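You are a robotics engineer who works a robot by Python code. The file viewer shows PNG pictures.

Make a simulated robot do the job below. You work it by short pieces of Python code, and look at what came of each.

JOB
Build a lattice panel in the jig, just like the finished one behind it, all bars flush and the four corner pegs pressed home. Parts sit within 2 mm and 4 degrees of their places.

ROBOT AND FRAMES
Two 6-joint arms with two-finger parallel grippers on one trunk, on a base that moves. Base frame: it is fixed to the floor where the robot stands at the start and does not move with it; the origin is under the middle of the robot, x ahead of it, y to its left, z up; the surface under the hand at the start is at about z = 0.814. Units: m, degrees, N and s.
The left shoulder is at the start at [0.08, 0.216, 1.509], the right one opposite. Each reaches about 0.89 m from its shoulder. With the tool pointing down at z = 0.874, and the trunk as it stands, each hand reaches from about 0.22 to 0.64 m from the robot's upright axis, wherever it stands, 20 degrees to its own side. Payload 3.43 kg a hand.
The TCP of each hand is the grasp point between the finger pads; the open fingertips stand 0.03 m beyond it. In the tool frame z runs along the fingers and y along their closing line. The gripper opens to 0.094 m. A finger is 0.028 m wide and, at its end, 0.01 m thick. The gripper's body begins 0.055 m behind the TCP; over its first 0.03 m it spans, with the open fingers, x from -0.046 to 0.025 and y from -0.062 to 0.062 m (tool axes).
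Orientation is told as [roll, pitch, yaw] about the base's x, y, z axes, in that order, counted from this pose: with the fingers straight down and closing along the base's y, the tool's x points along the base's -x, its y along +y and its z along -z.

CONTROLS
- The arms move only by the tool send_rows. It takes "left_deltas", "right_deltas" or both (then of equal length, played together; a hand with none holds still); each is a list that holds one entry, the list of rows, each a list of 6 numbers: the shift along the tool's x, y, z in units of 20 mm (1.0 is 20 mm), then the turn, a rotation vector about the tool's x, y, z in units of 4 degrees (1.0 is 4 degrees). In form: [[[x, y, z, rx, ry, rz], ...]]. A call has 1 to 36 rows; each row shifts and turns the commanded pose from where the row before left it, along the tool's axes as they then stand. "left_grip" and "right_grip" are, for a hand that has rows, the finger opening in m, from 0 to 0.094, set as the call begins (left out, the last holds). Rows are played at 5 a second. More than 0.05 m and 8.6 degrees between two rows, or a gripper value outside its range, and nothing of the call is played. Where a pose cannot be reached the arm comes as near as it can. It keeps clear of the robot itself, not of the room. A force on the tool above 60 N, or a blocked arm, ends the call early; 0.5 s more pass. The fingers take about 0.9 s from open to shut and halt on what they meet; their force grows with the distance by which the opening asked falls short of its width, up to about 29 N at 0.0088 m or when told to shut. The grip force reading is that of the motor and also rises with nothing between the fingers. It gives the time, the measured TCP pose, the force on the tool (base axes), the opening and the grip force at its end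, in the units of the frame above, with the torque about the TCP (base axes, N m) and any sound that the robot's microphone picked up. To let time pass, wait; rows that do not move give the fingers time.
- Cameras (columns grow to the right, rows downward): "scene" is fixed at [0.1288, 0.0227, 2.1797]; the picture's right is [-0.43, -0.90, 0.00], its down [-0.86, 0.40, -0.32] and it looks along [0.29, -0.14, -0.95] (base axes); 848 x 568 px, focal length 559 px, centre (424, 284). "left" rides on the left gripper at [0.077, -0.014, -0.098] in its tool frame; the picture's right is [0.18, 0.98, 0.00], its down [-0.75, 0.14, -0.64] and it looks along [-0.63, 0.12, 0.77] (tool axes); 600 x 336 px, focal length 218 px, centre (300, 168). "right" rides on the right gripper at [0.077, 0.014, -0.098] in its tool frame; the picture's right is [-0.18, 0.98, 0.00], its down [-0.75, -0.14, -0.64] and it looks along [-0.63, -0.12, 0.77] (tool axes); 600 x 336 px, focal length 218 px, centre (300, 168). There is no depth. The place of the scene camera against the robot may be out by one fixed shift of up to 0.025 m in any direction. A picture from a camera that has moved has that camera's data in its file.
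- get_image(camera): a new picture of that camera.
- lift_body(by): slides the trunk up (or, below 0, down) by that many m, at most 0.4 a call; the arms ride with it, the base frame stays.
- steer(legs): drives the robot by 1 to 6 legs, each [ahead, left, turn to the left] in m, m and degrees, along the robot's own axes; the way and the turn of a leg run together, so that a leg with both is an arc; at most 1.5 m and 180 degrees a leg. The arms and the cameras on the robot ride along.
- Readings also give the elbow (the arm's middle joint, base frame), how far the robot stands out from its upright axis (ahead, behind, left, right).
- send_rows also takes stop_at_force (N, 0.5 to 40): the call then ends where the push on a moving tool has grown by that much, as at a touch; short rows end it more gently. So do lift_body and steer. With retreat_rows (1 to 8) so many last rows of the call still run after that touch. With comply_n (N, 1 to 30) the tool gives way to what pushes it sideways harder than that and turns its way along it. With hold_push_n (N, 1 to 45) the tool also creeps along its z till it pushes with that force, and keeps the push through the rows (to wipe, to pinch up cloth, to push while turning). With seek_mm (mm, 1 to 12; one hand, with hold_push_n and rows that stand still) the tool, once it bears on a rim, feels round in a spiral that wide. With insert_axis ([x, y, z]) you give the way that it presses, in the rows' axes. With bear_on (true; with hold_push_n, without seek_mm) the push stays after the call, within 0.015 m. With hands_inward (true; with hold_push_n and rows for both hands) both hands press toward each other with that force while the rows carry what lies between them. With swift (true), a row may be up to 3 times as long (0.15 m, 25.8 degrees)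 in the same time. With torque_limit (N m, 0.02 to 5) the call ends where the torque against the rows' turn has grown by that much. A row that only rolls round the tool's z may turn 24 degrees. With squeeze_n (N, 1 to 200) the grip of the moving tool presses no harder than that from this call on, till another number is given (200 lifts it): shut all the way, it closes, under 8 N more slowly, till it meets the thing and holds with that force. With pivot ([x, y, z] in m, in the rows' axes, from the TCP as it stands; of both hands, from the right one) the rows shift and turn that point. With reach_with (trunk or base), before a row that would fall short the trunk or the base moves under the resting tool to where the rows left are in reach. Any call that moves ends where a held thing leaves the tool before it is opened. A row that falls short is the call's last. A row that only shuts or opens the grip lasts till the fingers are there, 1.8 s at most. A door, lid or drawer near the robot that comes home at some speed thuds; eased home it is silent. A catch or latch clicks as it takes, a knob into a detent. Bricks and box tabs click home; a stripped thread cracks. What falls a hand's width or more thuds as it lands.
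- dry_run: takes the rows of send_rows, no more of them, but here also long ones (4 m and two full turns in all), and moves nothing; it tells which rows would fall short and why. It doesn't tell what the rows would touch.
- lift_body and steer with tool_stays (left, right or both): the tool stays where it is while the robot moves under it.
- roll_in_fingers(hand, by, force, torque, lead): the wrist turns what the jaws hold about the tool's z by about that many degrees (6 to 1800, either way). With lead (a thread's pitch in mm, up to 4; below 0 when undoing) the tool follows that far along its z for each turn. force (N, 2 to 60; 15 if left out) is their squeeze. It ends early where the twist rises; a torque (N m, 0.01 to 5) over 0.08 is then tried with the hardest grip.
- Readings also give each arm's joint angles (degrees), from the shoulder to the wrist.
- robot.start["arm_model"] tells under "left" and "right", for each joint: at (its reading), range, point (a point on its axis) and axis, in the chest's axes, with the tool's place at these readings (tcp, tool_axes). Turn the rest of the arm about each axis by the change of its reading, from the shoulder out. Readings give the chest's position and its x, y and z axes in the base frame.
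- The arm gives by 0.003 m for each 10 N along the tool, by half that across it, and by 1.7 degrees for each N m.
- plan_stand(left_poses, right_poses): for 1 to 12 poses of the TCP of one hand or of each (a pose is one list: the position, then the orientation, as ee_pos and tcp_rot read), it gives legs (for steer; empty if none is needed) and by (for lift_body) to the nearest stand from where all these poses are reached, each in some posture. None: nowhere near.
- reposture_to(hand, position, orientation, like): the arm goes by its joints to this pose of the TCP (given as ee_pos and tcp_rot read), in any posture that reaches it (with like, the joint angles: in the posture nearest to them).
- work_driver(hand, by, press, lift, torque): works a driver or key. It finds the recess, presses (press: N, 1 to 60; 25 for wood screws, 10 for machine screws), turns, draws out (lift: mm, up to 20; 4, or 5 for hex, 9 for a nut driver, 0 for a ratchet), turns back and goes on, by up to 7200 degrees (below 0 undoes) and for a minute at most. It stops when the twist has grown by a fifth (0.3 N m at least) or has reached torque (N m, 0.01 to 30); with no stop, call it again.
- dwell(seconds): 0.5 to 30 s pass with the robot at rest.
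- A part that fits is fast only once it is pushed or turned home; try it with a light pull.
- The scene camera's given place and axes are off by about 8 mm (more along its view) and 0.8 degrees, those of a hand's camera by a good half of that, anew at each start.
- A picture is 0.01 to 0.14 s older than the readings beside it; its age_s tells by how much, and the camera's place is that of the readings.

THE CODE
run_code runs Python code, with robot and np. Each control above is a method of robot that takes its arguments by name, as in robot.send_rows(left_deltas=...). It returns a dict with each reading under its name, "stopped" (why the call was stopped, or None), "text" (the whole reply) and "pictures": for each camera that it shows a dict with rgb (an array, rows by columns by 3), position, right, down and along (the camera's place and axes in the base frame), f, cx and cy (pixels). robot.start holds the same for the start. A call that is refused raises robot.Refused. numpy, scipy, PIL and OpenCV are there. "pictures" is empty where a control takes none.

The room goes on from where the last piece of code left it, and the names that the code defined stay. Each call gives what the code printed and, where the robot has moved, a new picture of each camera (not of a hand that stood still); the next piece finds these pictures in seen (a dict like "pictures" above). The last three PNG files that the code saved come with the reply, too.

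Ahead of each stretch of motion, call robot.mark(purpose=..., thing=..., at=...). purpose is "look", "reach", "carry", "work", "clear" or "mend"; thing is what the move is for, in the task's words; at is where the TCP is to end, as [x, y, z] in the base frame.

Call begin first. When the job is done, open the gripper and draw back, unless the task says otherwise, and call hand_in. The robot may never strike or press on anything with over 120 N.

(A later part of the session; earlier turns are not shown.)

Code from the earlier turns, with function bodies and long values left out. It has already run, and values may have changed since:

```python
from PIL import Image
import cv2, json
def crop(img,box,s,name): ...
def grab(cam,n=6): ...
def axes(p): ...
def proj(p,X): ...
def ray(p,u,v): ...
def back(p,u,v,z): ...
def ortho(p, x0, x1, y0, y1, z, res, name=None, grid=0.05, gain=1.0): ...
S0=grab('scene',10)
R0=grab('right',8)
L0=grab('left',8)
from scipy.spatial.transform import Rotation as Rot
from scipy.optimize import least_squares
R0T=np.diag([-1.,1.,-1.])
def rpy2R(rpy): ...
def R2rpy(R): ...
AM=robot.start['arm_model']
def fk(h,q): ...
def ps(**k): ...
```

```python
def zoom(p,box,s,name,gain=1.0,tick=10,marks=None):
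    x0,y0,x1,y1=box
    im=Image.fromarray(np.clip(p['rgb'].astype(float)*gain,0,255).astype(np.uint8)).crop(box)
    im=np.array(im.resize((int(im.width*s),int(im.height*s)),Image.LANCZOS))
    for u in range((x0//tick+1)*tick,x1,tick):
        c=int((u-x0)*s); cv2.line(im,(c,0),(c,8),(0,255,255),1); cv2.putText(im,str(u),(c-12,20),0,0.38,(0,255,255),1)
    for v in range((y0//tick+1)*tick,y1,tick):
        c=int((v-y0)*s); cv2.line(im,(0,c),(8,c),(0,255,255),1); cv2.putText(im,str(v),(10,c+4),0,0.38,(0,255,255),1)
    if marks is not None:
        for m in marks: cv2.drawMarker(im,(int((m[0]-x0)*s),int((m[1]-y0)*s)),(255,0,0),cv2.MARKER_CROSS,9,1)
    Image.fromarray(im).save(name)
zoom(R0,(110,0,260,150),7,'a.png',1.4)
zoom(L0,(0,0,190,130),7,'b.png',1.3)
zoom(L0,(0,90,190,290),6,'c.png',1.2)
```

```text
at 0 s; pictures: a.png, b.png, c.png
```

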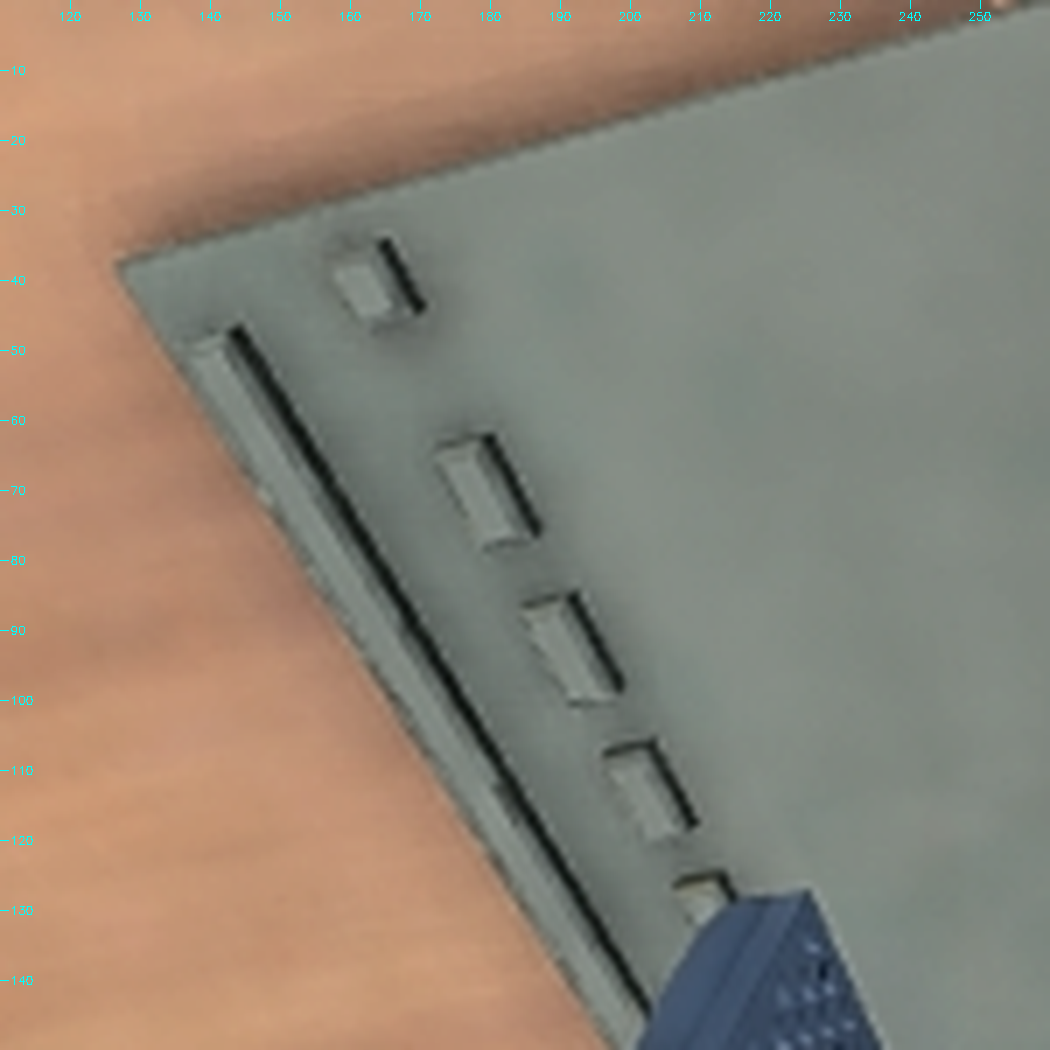

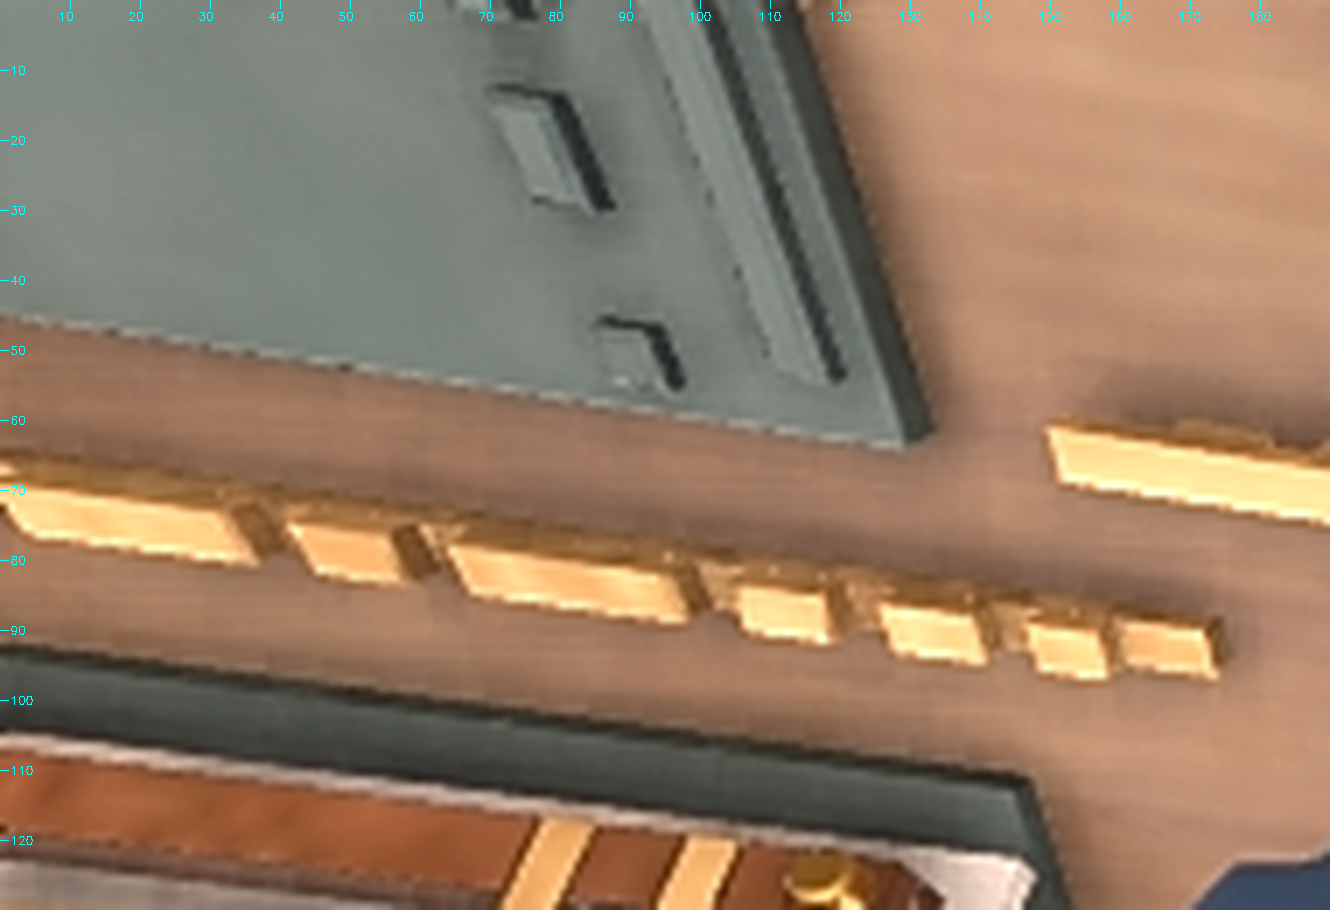

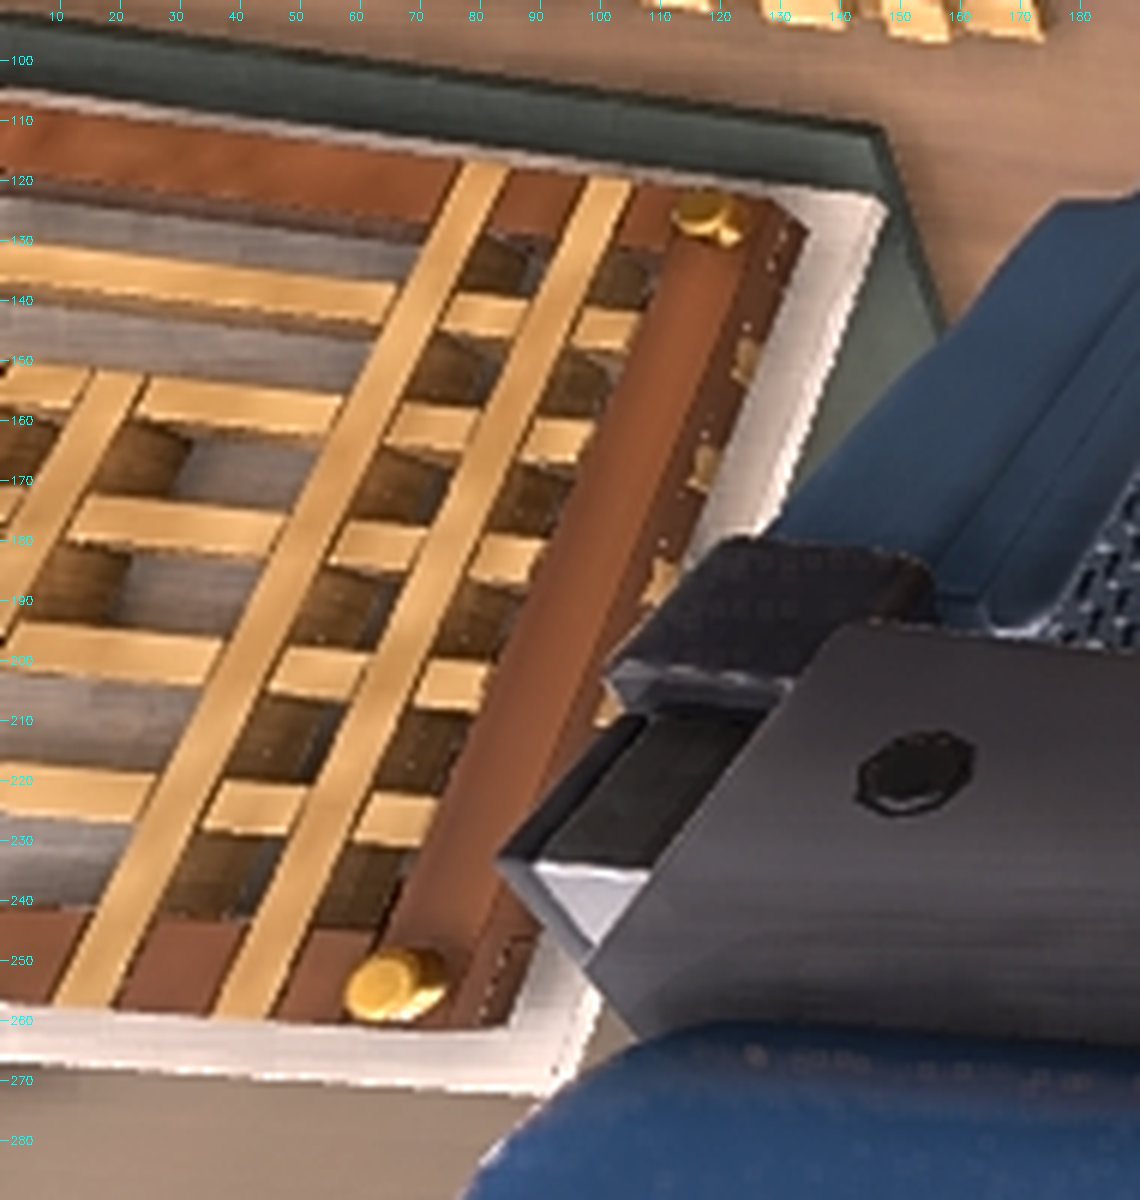

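```python
jigR=[[0.46,-0.355,0.85,0,0,90],[0.67,-0.355,0.85,0,0,90],[0.46,-0.355,0.93,0,0,90],[0.565,-0.49,0.86,0,0,0],[0.565,-0.33,0.86,0,0,0]]
Rp=[[0.72,-0.88,0.85,0,0,0],[0.81,-0.80,0.85,0,0,0],[0.90,-0.83,0.86,0,0,0],[0.89,-0.6,0.86,0,0,-75],[0.745,-0.27,0.85,0,0,-90]]
pegs=[[0.46,-0.19,0.87,0,0,0],[0.67,-0.19,0.87,0,0,0],[0.46,-0.52,0.87,0,0,0],[0.755,-0.73,0.87,0,0,0]]
print('right',ps(right_poses=jigR+Rp))
print('right pegs',ps(right_poses=jigR[3:]+Rp[2:4]+pegs))
jigL=[[0.46,-0.355,0.85,0,0,-90],[0.67,-0.355,0.85,0,0,-90],[0.46,-0.355,0.93,0,0,-90]]
Lp=[[0.66,0.33,0.85,0,0,-90],[0.60,0.36,0.85,0,0,-90],[0.46,0.35,0.85,0,0,90],[0.41,0.48,0.85,0,0,90]]
print('left long',ps(left_poses=jigL+Lp))
Lc=[[0.52,0.45,0.86,0,0,90],[0.69,0,0.86,0,0,90],[0.585,-0.01,0.86,0,0,75],[0.51,0.13,0.86,0,0,90],[0.425,0.11,0.86,0,0,90],[0.47,0.02,0.86,0,0,90],[0.565,-0.52,0.86,0,0,0],[0.565,-0.19,0.86,0,0,0]]
print('left cross',ps(left_poses=Lc))
print('left all',ps(left_poses=Lc[:1]+Lc[3:]+jigL+Lp[:1]+Lp[3:]))
print('both',ps(left_poses=Lc[:1]+Lc[3:]+jigL+Lp[:1]+Lp[3:],right_poses=jigR+Rp))
```

```text
right ([[0.225, -0.6, 0.0], [0.0, 0.0, 60.0]], -0.1)
right pegs ([[0.225, -0.6, 0.0], [0.0, 0.0, 60.0]], -0.1)
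left long ([[0.225, -0.225, 0.0], [0.0, 0.0, -15.0]], -0.1)
left cross (None, None)
left all (None, None)
both (None, None)
at 0 s; pictures: scene
```

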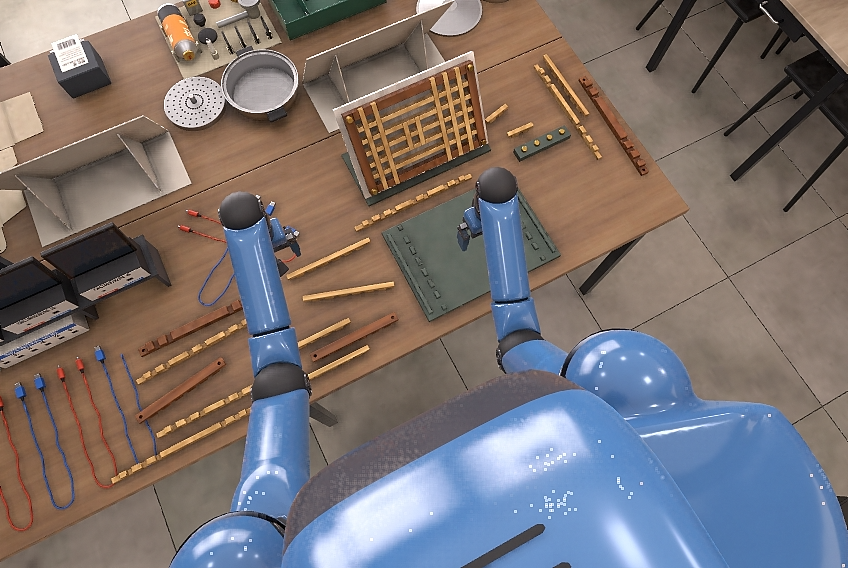

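```python
def rows_from(p0,R0_,poses):
    rows=[]; p=np.array(p0,float); R=R0_.copy()
    for (q,Q) in poses:
        d=R.T@(np.array(q)-p); w=Rot.from_matrix(R.T@Q).as_rotvec(degrees=True)
        rows.append([*(d/0.02),*(w/4)]); p=np.array(q,float); R=Q
    return [[float(a) for a in r] for r in rows]
st=robot.start
def dry(h,poses,s=None):
    s=s or st
    rows=rows_from(s[h+'_ee_pos'],rpy2R(s[h+'_tcp_rot']),[(p,rpy2R([0,0,y])) for p,y in poses])
    return robot.dry_run(**{h+'_deltas':[rows]})
r=dry('right',[([0.4,-0.2,0.95],45),([0.25,0.1,0.95],90)])
print({k:v for k,v in r.items() if k!='pictures'})
r=dry('right',[([0.4,-0.2,0.95],45),([0.35,0.0,0.95],90)])
print({k:v for k,v in r.items() if k!='pictures'})
```

```text
{'stopped': None, 'text': "right hand would fall short: row 2 (row 2: the arm would meet the robot's body; short by 0.013 m and 2.0 degrees; no clear posture reaches the last pose from here; it does with the base 0.0 m ahead and 0.1 to the left; it does with the tool turned by [0.0, 15.0, 0.0] degrees about the base axes; with reach_with the robot looks for a place from which the rows are in reach)", 'right hand would fall short': "row 2 (row 2: the arm would meet the robot's body; short by 0.013 m and 2.0 degrees; no clear posture reaches the last pose from here; it does with the base 0.0 m ahead and 0.1 to the left; it does with the tool turned by [0.0, 15.0, 0.0] degrees about the base axes; with reach_with the robot looks for a place from which the rows are in reach)"}
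{'stopped': None, 'text': 'every row is in reach', 'every row is in reach': ''}
at 0 s; pictures: scene
```

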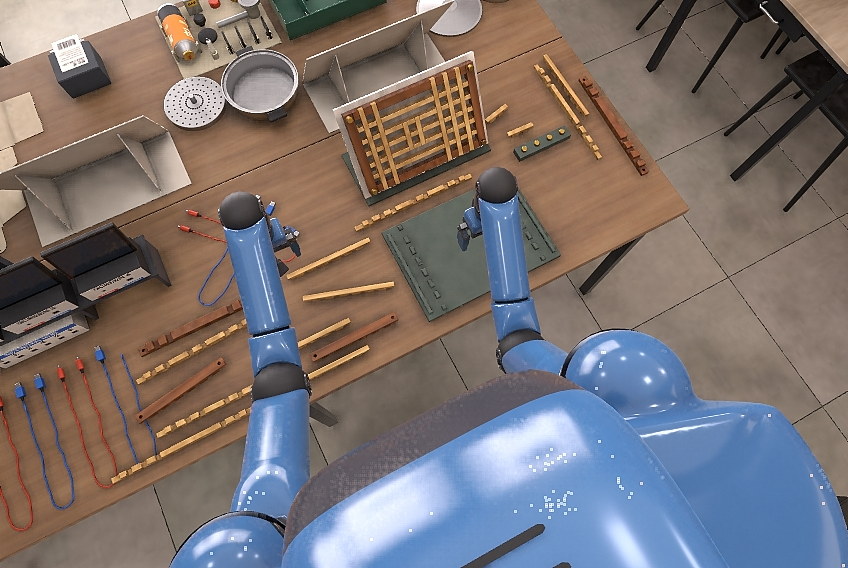

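```python
import time
t0=time.time()
def code(r):
    t=r['text']
    if 'every row' in t: return '.'
    if 'body' in t: return 'B'
    if 'joint' in t: return 'J'
    return 'x'
ys=np.arange(0.25,-0.86,-0.05)
for z,yaw in [(0.95,90),(0.95,0)]:
    print(z,yaw,'y from',ys[0],'to',ys[-1])
    for x in [0.65,0.6,0.35,0.3,0.25,0.2,0.15]:
        s=''
        for y in ys:
            s+=code(dry('right',[([0.4,np.clip(y,-0.55,-0.1),z],yaw),([x,y,z],yaw)]))
        print('%.2f'%x,s)
print(time.time()-t0)
```

```text
0.95 90 y from 0.25 to -0.8499999999999996
0.65 xxxxxxx......xxxxxxxxxx
0.60 xxxxx..........xxxxxxxx
0.35 xxx.................xxx
0.30 xxx..................xx
0.25 xxBB.......BBB.......xx
0.20 BBBBB.....BBBBB......xx
0.15 BBBBBBBB..BBBBB.......x
0.95 0 y from 0.25 to -0.8499999999999996
0.65 xxxxxxx......xxxxxxxxxx
0.60 xxxxx..........xxxxxxxx
0.35 xxx.................xxx
0.30 xxx..................xx
0.25 xBBB.......BBB.......xx
0.20 BBBBB.....BBBBB......xx
0.15 BBBBBBBB..BBBBB.......x
65.2330961227417
at 0 s; pictures: scene
```

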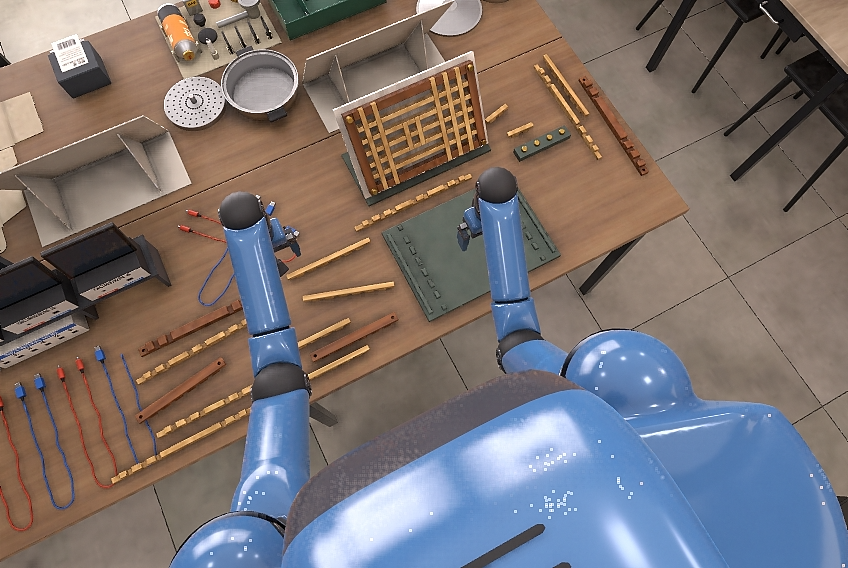

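```python
zoom(S0,(275,190,445,370),7,'a.png',1.15)
zoom(S0,(125,285,265,430),8,'b.png',1.15)
zoom(L0,(140,0,600,135),3.4,'c.png',1.15,tick=20)
```

```text
at 0 s; pictures: a.png, b.png, c.png
```

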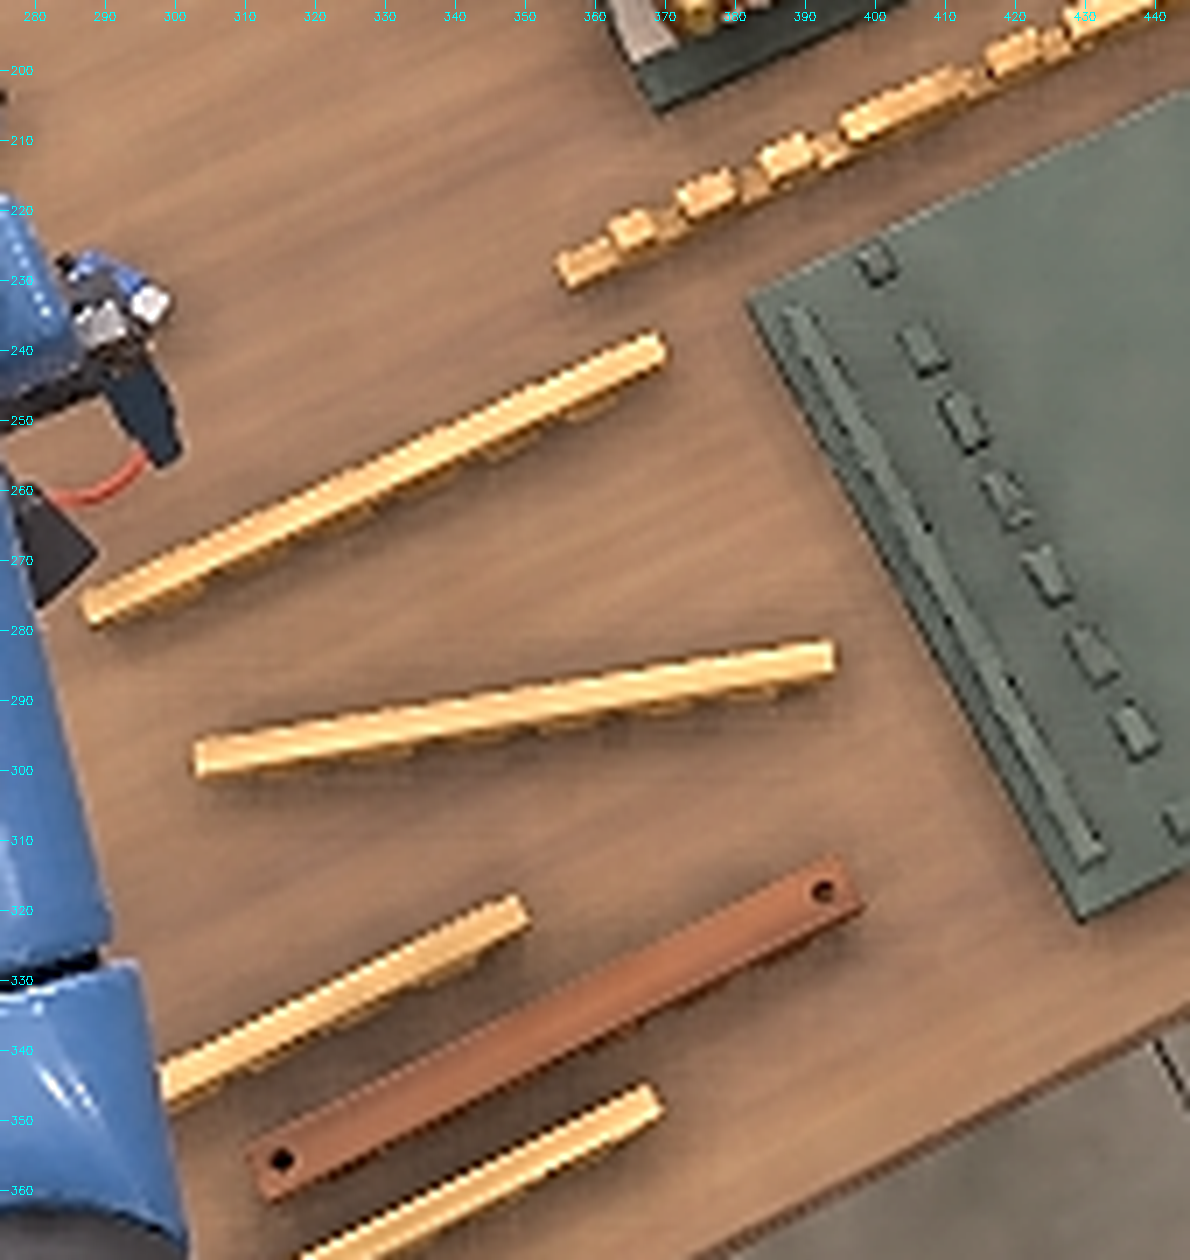

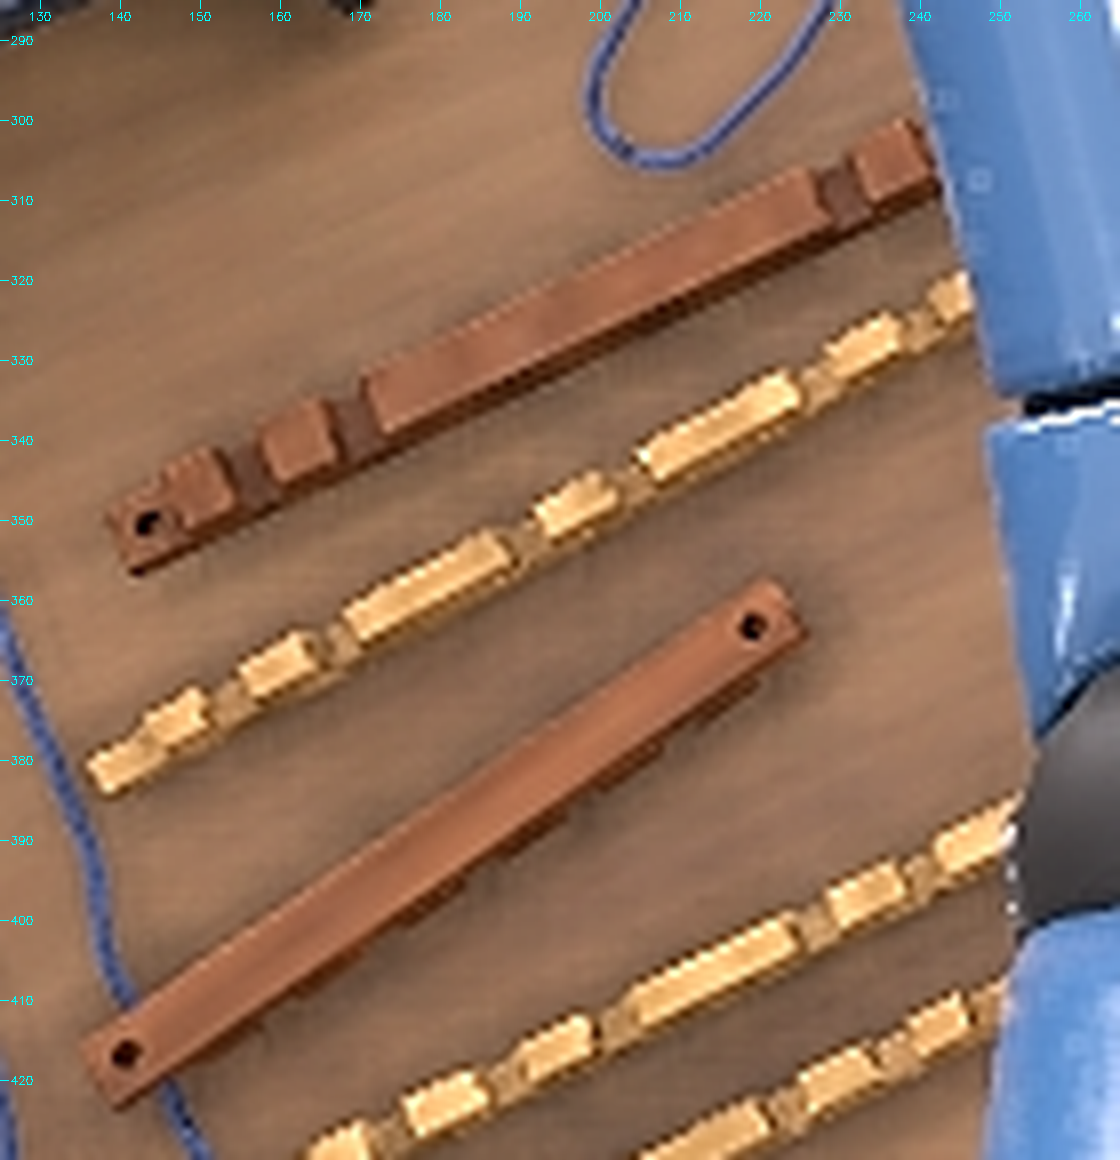

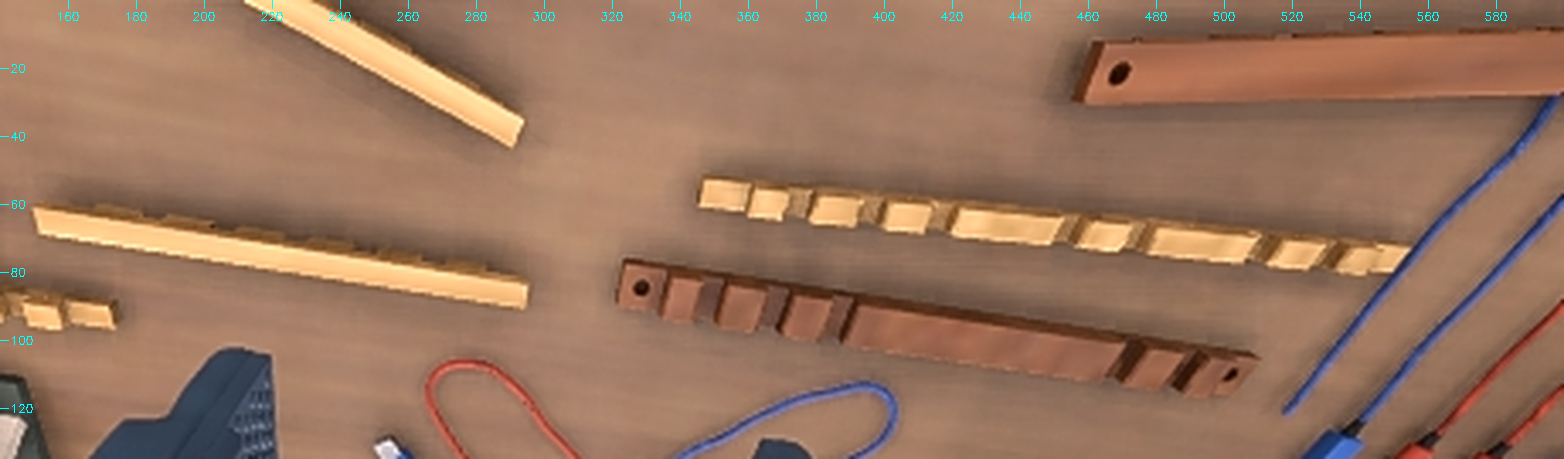

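```python
zoom(R0,(360,0,600,160),6,'a.png',1.15)
zoom(R0,(0,120,330,240),4.6,'b.png',1.3)
zoom(S0,(440,40,700,280),5,'c.png',1.15)
```

```text
at 0 s; pictures: a.png, b.png, c.png
```

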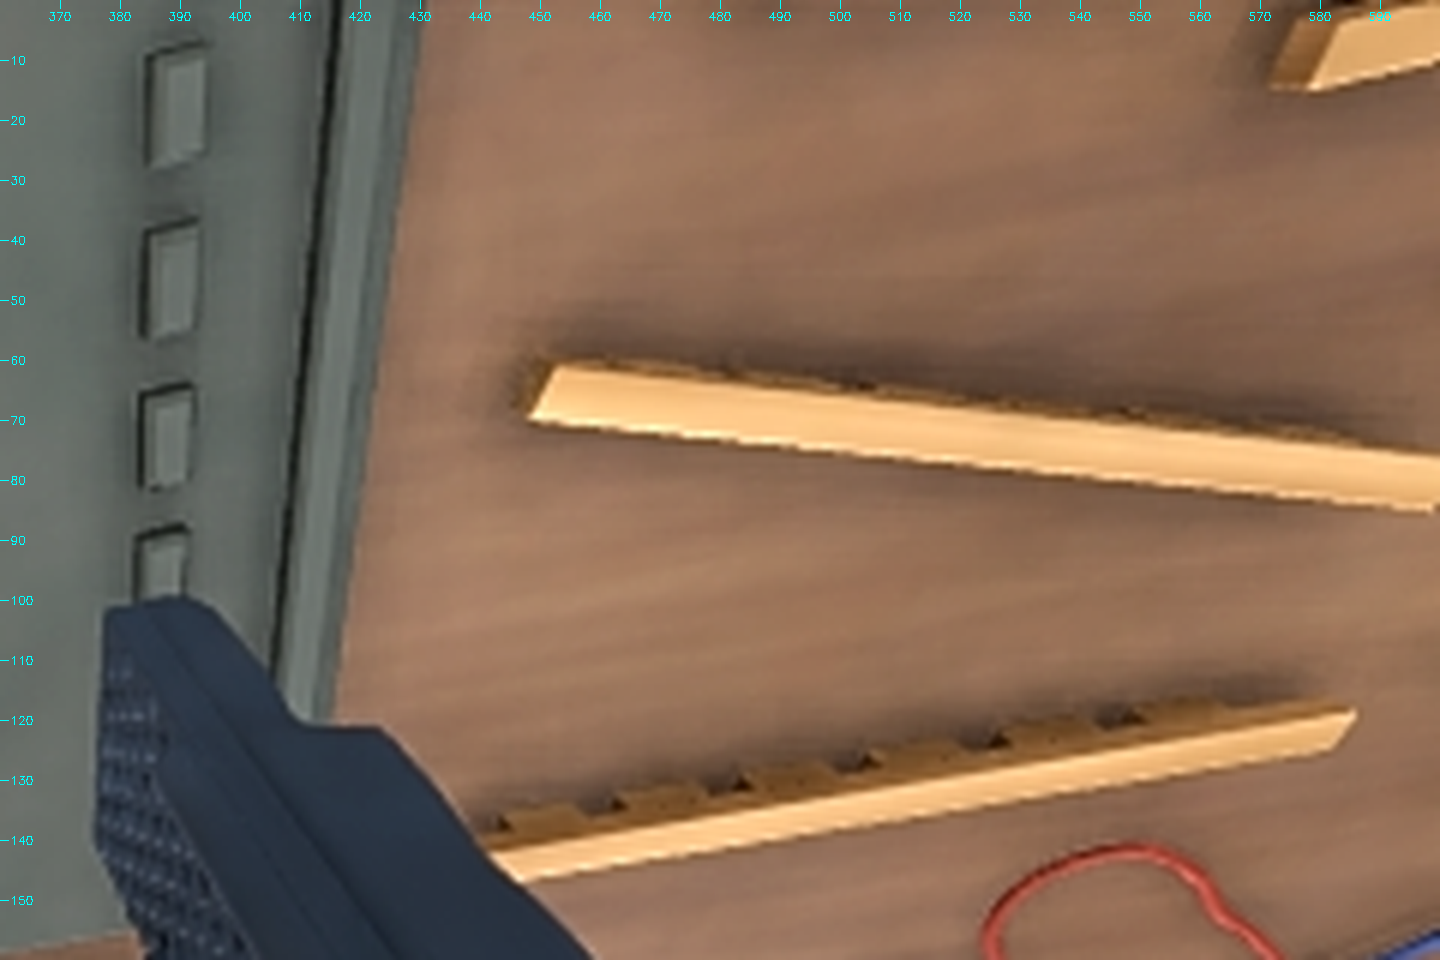

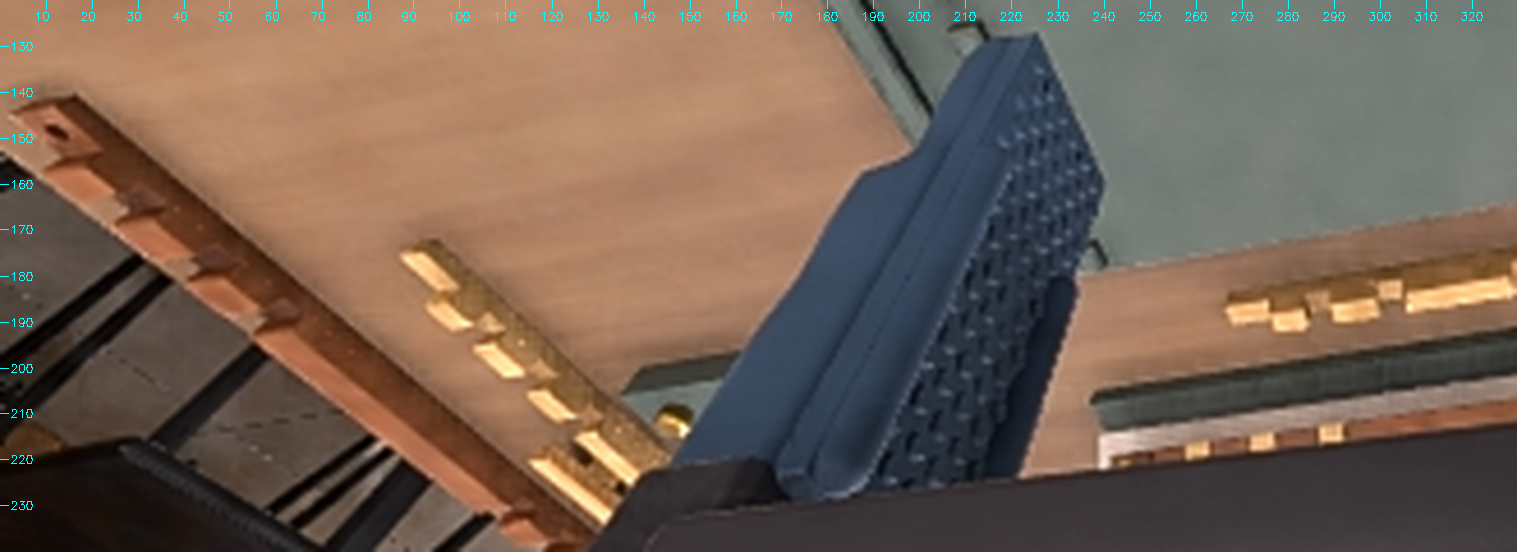

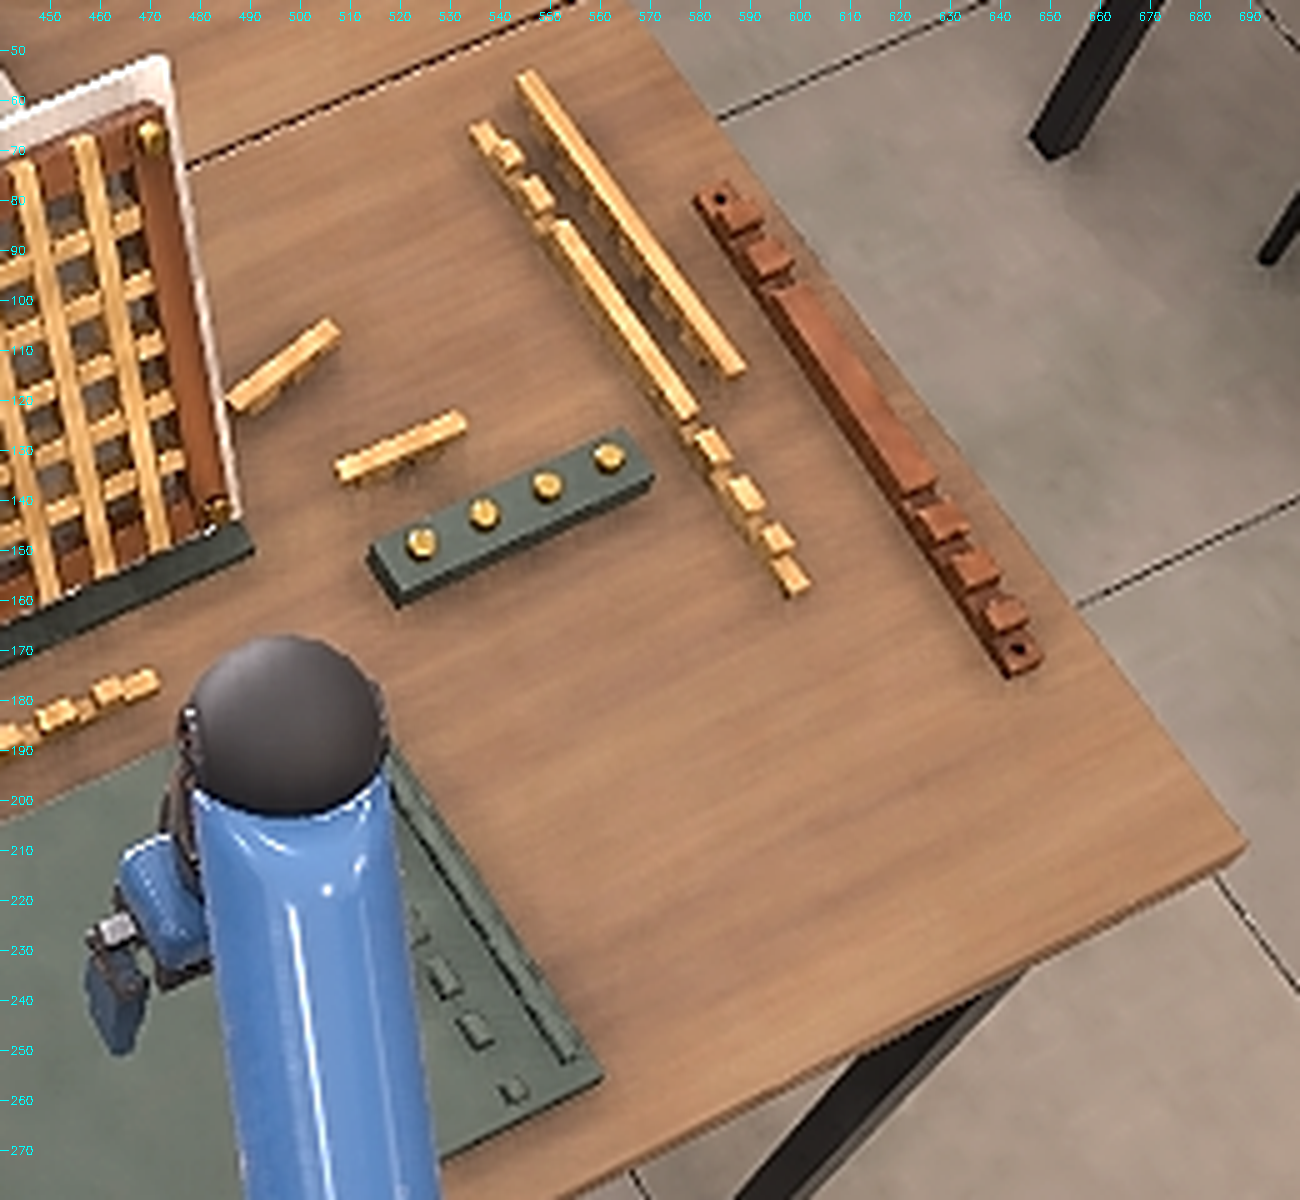

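```python
def corr(p,c):
    A=axes(p); q=dict(p)
    q['position']=np.array(p['position'])+A.T@c[:3]
    A2=Rot.from_rotvec(c[3:6]).as_matrix()@A
    q['right'],q['down'],q['along']=A2
    return q
obs={ 'C1l':('H',dict(S=(287.4,277.5),L=(295.1,87.2),R=(584.3,121.7))),
 'C1r':('H',dict(S=(369.5,239.4),L=(150.4,64.9))),
 'C2l':('H',dict(S=(302.9,298.5),L=(292.5,39.4))),
 'C2r':('H',dict(S=(394.1,283.6),R=(450.3,65.3))),
 'C3r':('H',dict(S=(348.9,317.6),R=(578,15.3))),
 'Jfl':('J',dict(S=(382.1,232.6),L=(129.3,64.1))),
 'Jnr':('J',dict(S=(560.8,255.0),R=(126.9,37.6))),
 'L2l':('h',dict(S=(355.4,228.9),L=(173.3,93.2))),
 'L2r':('h',dict(S=(471.3,175.5),R=(267.0,188.3))),
 'BAl':('h',dict(S=(143.5,350.4),L=(501.8,110.0))),
 'B1r':('H',dict(S=(219.0,363.3),L=(469.1,21.5))),
 'BBn':('h',dict(S=(643.8,170.0),R=(12.4,148.5))),
 'L5n':('h',dict(S=(600.1,157.9),R=(89.1,174.8)))}
V=dict(S=S0,L=L0,R=R0); names=list(obs)
def res(x):
    C={k:corr(V[k],x[6*i:6*i+6]) for i,k in enumerate('SLR')}
    zt,H,zj=x[18:21]; r=[]
    for i,n in enumerate(names):
        t,o=obs[n]; X=[x[21+2*i],x[22+2*i],{'H':zt+H,'h':zt+H/2,'J':zj}[t]]
        for k,uv in o.items(): r+=list((proj(C[k],X)-uv)/0.35)
    r+=list(x[0:3]/0.016)+list(x[3:6]/0.01)
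    for i in (6,12): r+=list(x[i:i+3]/0.003)+list(x[i+3:i+6]/0.005)
    r+=[(zt-0.81)/0.02,(H-0.022)/0.01,(zj-zt-0.008)/0.01]
    return np.array(r)
x0=np.r_[np.zeros(18),0.81,0.022,0.818,np.concatenate([back(S0,*obs[n][1]['S'],0.825)[:2] for n in names])]
s=least_squares(res,x0); x=s.x
cov=np.linalg.inv(s.jac.T@s.jac)
np.set_printoptions(precision=4,suppress=True,linewidth=160)
print(s.cost,x[:18].reshape(3,6),x[18:21],np.sqrt(np.diag(cov))[18:21])
for i,n in enumerate(names): print(n,x[21+2*i:23+2*i])
CAL={'scene':x[0:6].copy(),'left':x[6:12].copy(),'right':x[12:18].copy()}
ortho(corr(S0,CAL['scene']),0.35,1.1,-1.0,-0.1,x[18]+x[19],0.0006,'a.png')
```

```text
7.614287417854927 [[ 0.0164  0.0109 -0.0096  0.0057 -0.012  -0.0012]
 [ 0.0001 -0.0002 -0.0038 -0.0012  0.0042 -0.004 ]
 [ 0.0013  0.0005  0.0042  0.0012 -0.001   0.0034]] [0.8058 0.0212 0.8179] [0.0045 0.0033 0.0044]
C1l [0.6818 0.1129]
C1r [ 0.6885 -0.1205]
C2l [0.6123 0.0974]
C2r [ 0.5489 -0.1278]
C3r [0.5157 0.0122]
Jfl [ 0.6966 -0.1594]
Jnr [ 0.4369 -0.5584]
L2l [ 0.7358 -0.0989]
L2r [ 0.7487 -0.4529]
BAl [0.6581 0.5028]
B1r [0.545  0.3425]
BBn [ 0.5599 -0.8962]
L5n [ 0.6441 -0.8061]
at 0 s; pictures: a.png
```

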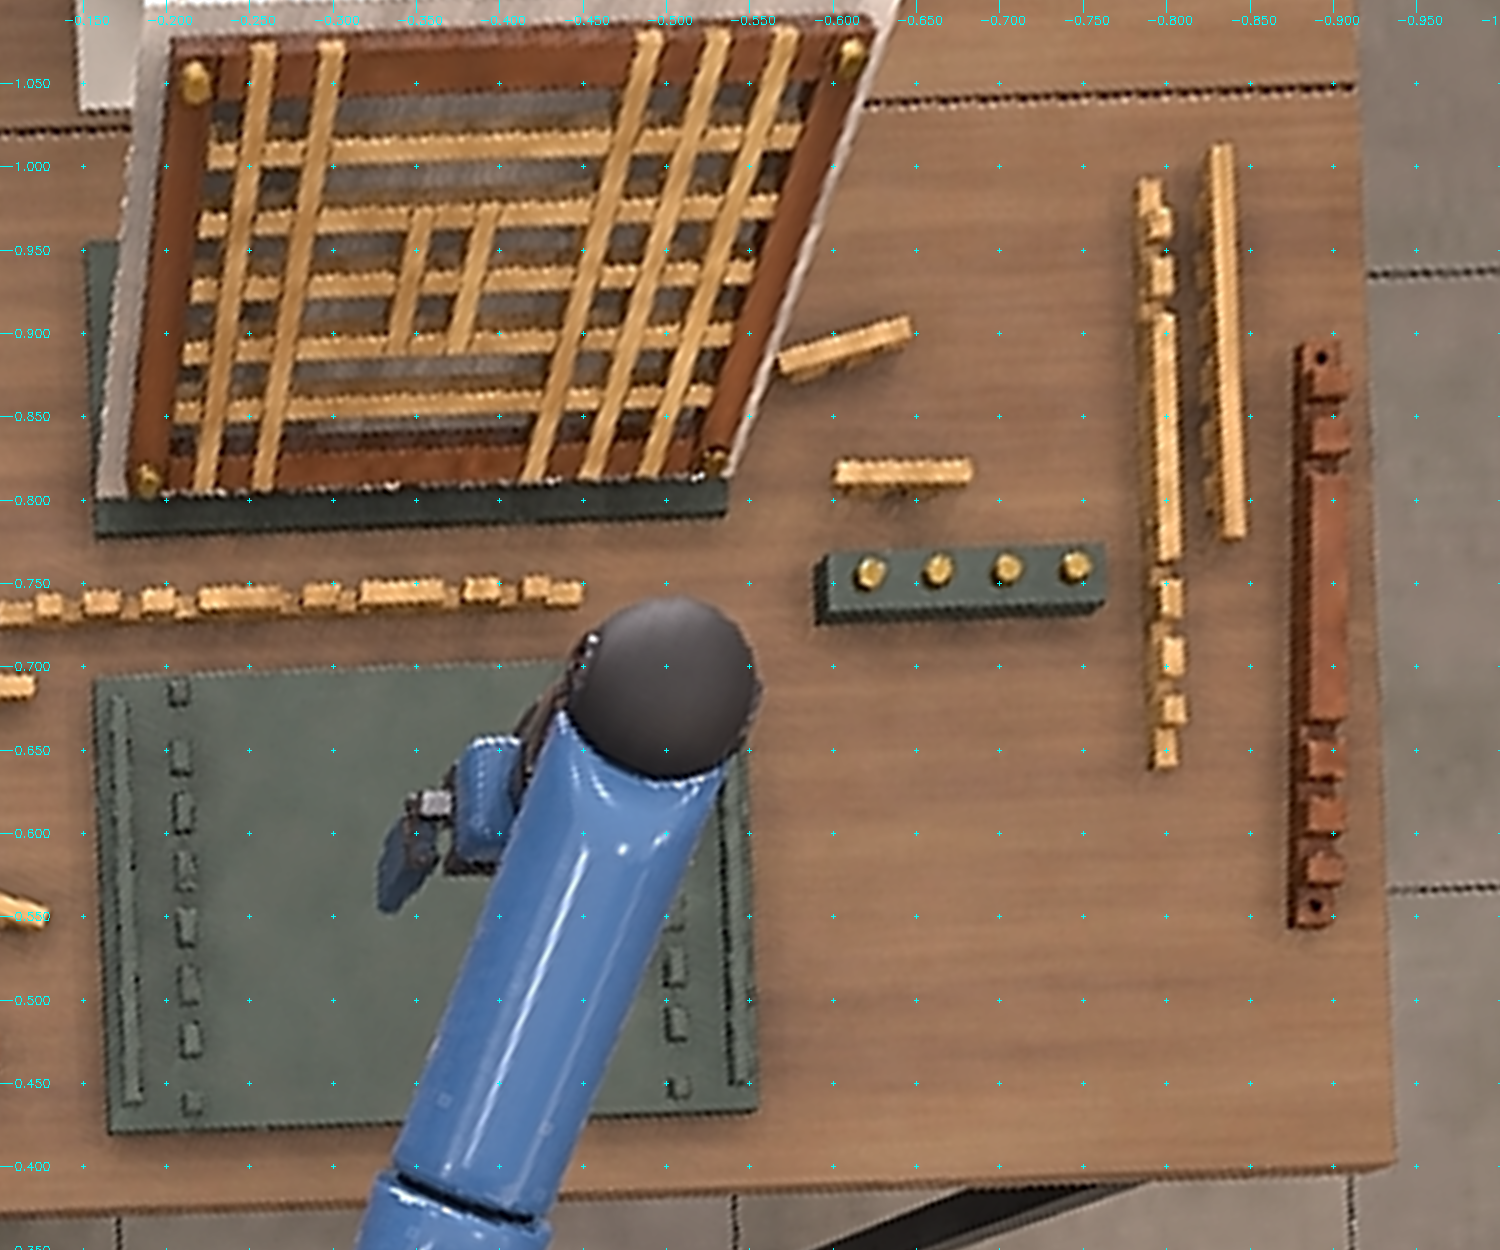

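```python
LAST=dict(robot.start); LOG=[]
cmd={h:np.r_[robot.start[h+'_ee_pos'],robot.start[h+'_tcp_rot']] for h in('left','right')}
def meas(h,r=None):
    r=r or LAST; return np.r_[r[h+'_ee_pos'],r[h+'_tcp_rot']]
def ik(h,pose,chest,heading,q0=None):
    Rc=Rot.from_euler('z',heading,degrees=True).as_matrix()
    p=Rc.T@(np.array(pose[:3])-chest); Q=Rc.T@rpy2R(pose[3:])
    sg=1 if h=='left' else -1
    sh=np.array(AM[h]['point'][0]); d=np.degrees(np.arctan2(p[1]-sh[1],p[0]-sh[0]))
    q=np.array([sg*d,20,0,80,0,-100,sg*(pose[5]-heading-d)],float)
    idx=[0,1,3,4,5,6]
    def f(v):
        qq=q.copy(); qq[idx]=v; a,A,_=fk(h,qq)
        return np.r_[(a-p)*1000,Rot.from_matrix(A@Q.T).as_rotvec()*300]
    s=least_squares(f,q[idx]); q[idx]=s.x
    return q,np.sqrt(2*s.cost)
def path(start,wps,v=0.045,w=8.0,blend=0.04,acc=0.35,vend=None):
    sc=np.array([1,1,1,v/w,v/w,v/w])
    Pn=[np.array(start,float)*sc]+[np.array(a,float)*sc for a in wps]
    nrm=lambda d: np.maximum(np.linalg.norm(d[...,:3],axis=-1),np.linalg.norm(d[...,3:],axis=-1))
    pts=[Pn[0]]
    for i in range(1,len(Pn)-1):
        a,b,c=Pn[i-1],Pn[i],Pn[i+1]; la,lc=nrm(b-a),nrm(c-b)
        bl=blend[i-1] if np.ndim(blend) else blend
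        A=b+(a-b)*min(bl/max(la,1e-9),0.5 if i>1 else 0.7); C=b+(c-b)*min(bl/max(lc,1e-9),0.5 if i<len(Pn)-2 else 0.7)
        for t in np.linspace(0,1,15): pts.append((1-t)**2*A+2*t*(1-t)*b+t*t*C)
    pts.append(Pn[-1]); pts=np.array(pts)
    s=np.r_[0,np.cumsum(nrm(np.diff(pts,axis=0))+1e-12)]; L=s[-1]
    for n in range(1,200):
        k=np.arange(n); sp=np.minimum(1,np.minimum((k+0.7)*acc,(n-k-0.3)*acc*0.75))*v
        if sp.sum()>=L: break
    ss=np.cumsum(sp)/sp.sum()*L
    return np.stack([np.interp(ss,s,pts[:,j]) for j in range(6)],1)/sc
def mkrows(start,poses):
    return rows_from(start[:3],rpy2R(start[3:]),[(p[:3],rpy2R(p[3:])) for p in poses])
def note(r,tag=''):
    global LAST
    LAST=r; LOG.append((tag,{k:v for k,v in r.items() if k not in('pictures','text')},{h:cmd[h].copy() for h in cmd}))
def show(h,r=None):
    r=r or LAST; m=meas(h,r); e=m-cmd[h]; e[3:]=(e[3:]+180)%360-180
    print(h,'t',r['time'],'stop',r['stopped'],'pose',m,'err mm/deg',np.round(np.r_[e[:3]*1000,e[3:]],2),'F',r[h+'_force'],'T',r[h+'_ft_torque'],'w',r[h+'_gripper_width'],'gf',r[h+'_grip_force'],'q',r[h+'_joint angles'],'chest',r['chest position'])
    ex=[k for k in r if k not in robot.start and k not in('pictures',)]
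    for k in ex: print('   ',k,':',r[k])
def play(h,poses,grip=None,quiet=False,**kw):
    poses=np.array(poses); r=None
    for i in range(0,len(poses),36):
        ch=poses[i:i+36]; a={h+'_deltas':[mkrows(cmd[h],ch)]}
        if grip is not None: a[h+'_grip']=float(grip)
        r=robot.send_rows(**a,**kw); cmd[h]=ch[-1].copy(); note(r,h)
        if r['stopped']: break
    if not quiet: show(h)
    return r
def check(h,poses,start=None):
    poses=np.array(poses); k=int(np.ceil(len(poses)/36)); ps_=poses[::-1][::k][::-1]
    r=robot.dry_run(**{h+'_deltas':[mkrows(cmd[h] if start is None else start,ps_)]}); return r['text']
for r_ in [0.25,0.3,0.35,0.4,0.45,0.5,0.55]:
    print(r_,[round(ik('left',[0.08+r_,0.216,z,0,0,0],np.array([0,0,1.508-0.08]),0)[0][5]) for z in (0.85,0.9,0.93,0.95,0.97,1.0)])
for nm,pose in [('BA',[0.665,0.335,0.84,0,0,92]),('L4',[0.41,0.47,0.84,0,0,-88]),('L2',[0.742,-0.276,0.84,0,0,92]),('row1',[0.459,-0.355,0.85,0,0,92]),('row1h',[0.459,-0.355,0.94,0,0,92])]:
    q,e=ik('left',pose,np.array([0.14,-0.22,1.428]),-8); print(nm,np.round(q),round(e,1))
pp=path(cmd['left'],[[0.665,0.335,1.02,0,0,92]]); print(len(pp),check('left',pp))
```

```text
0.25 [-94, -103, -109, -112, -116, -122]
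0.3 [-95, -104, -109, -113, -117, -123]
0.35 [-95, -104, -109, -113, -116, -122]
0.4 [-93, -102, -108, -111, -115, -120]
0.45 [-91, -100, -105, -108, -112, -117]
0.5 [-86, -95, -101, -104, -107, -112]
0.55 [-77, -89, -95, -98, -102, -107]
BA [ 48.  37.   0.  38.  -0. -75.  52.] 0.0
L4 [  80.   28.    0.   54.   -0.  -82. -160.] 0.0
L2 [-20.  41.   0.  30.   0. -71. 120.] 0.0
row1 [-50.   7.   0.  87.   0. -94. 150.] 0.0
row1h [ -50.    8.    0.  102.    0. -109.  150.] 0.0
15 every row is in reach
at 0 s; pictures: scene
```

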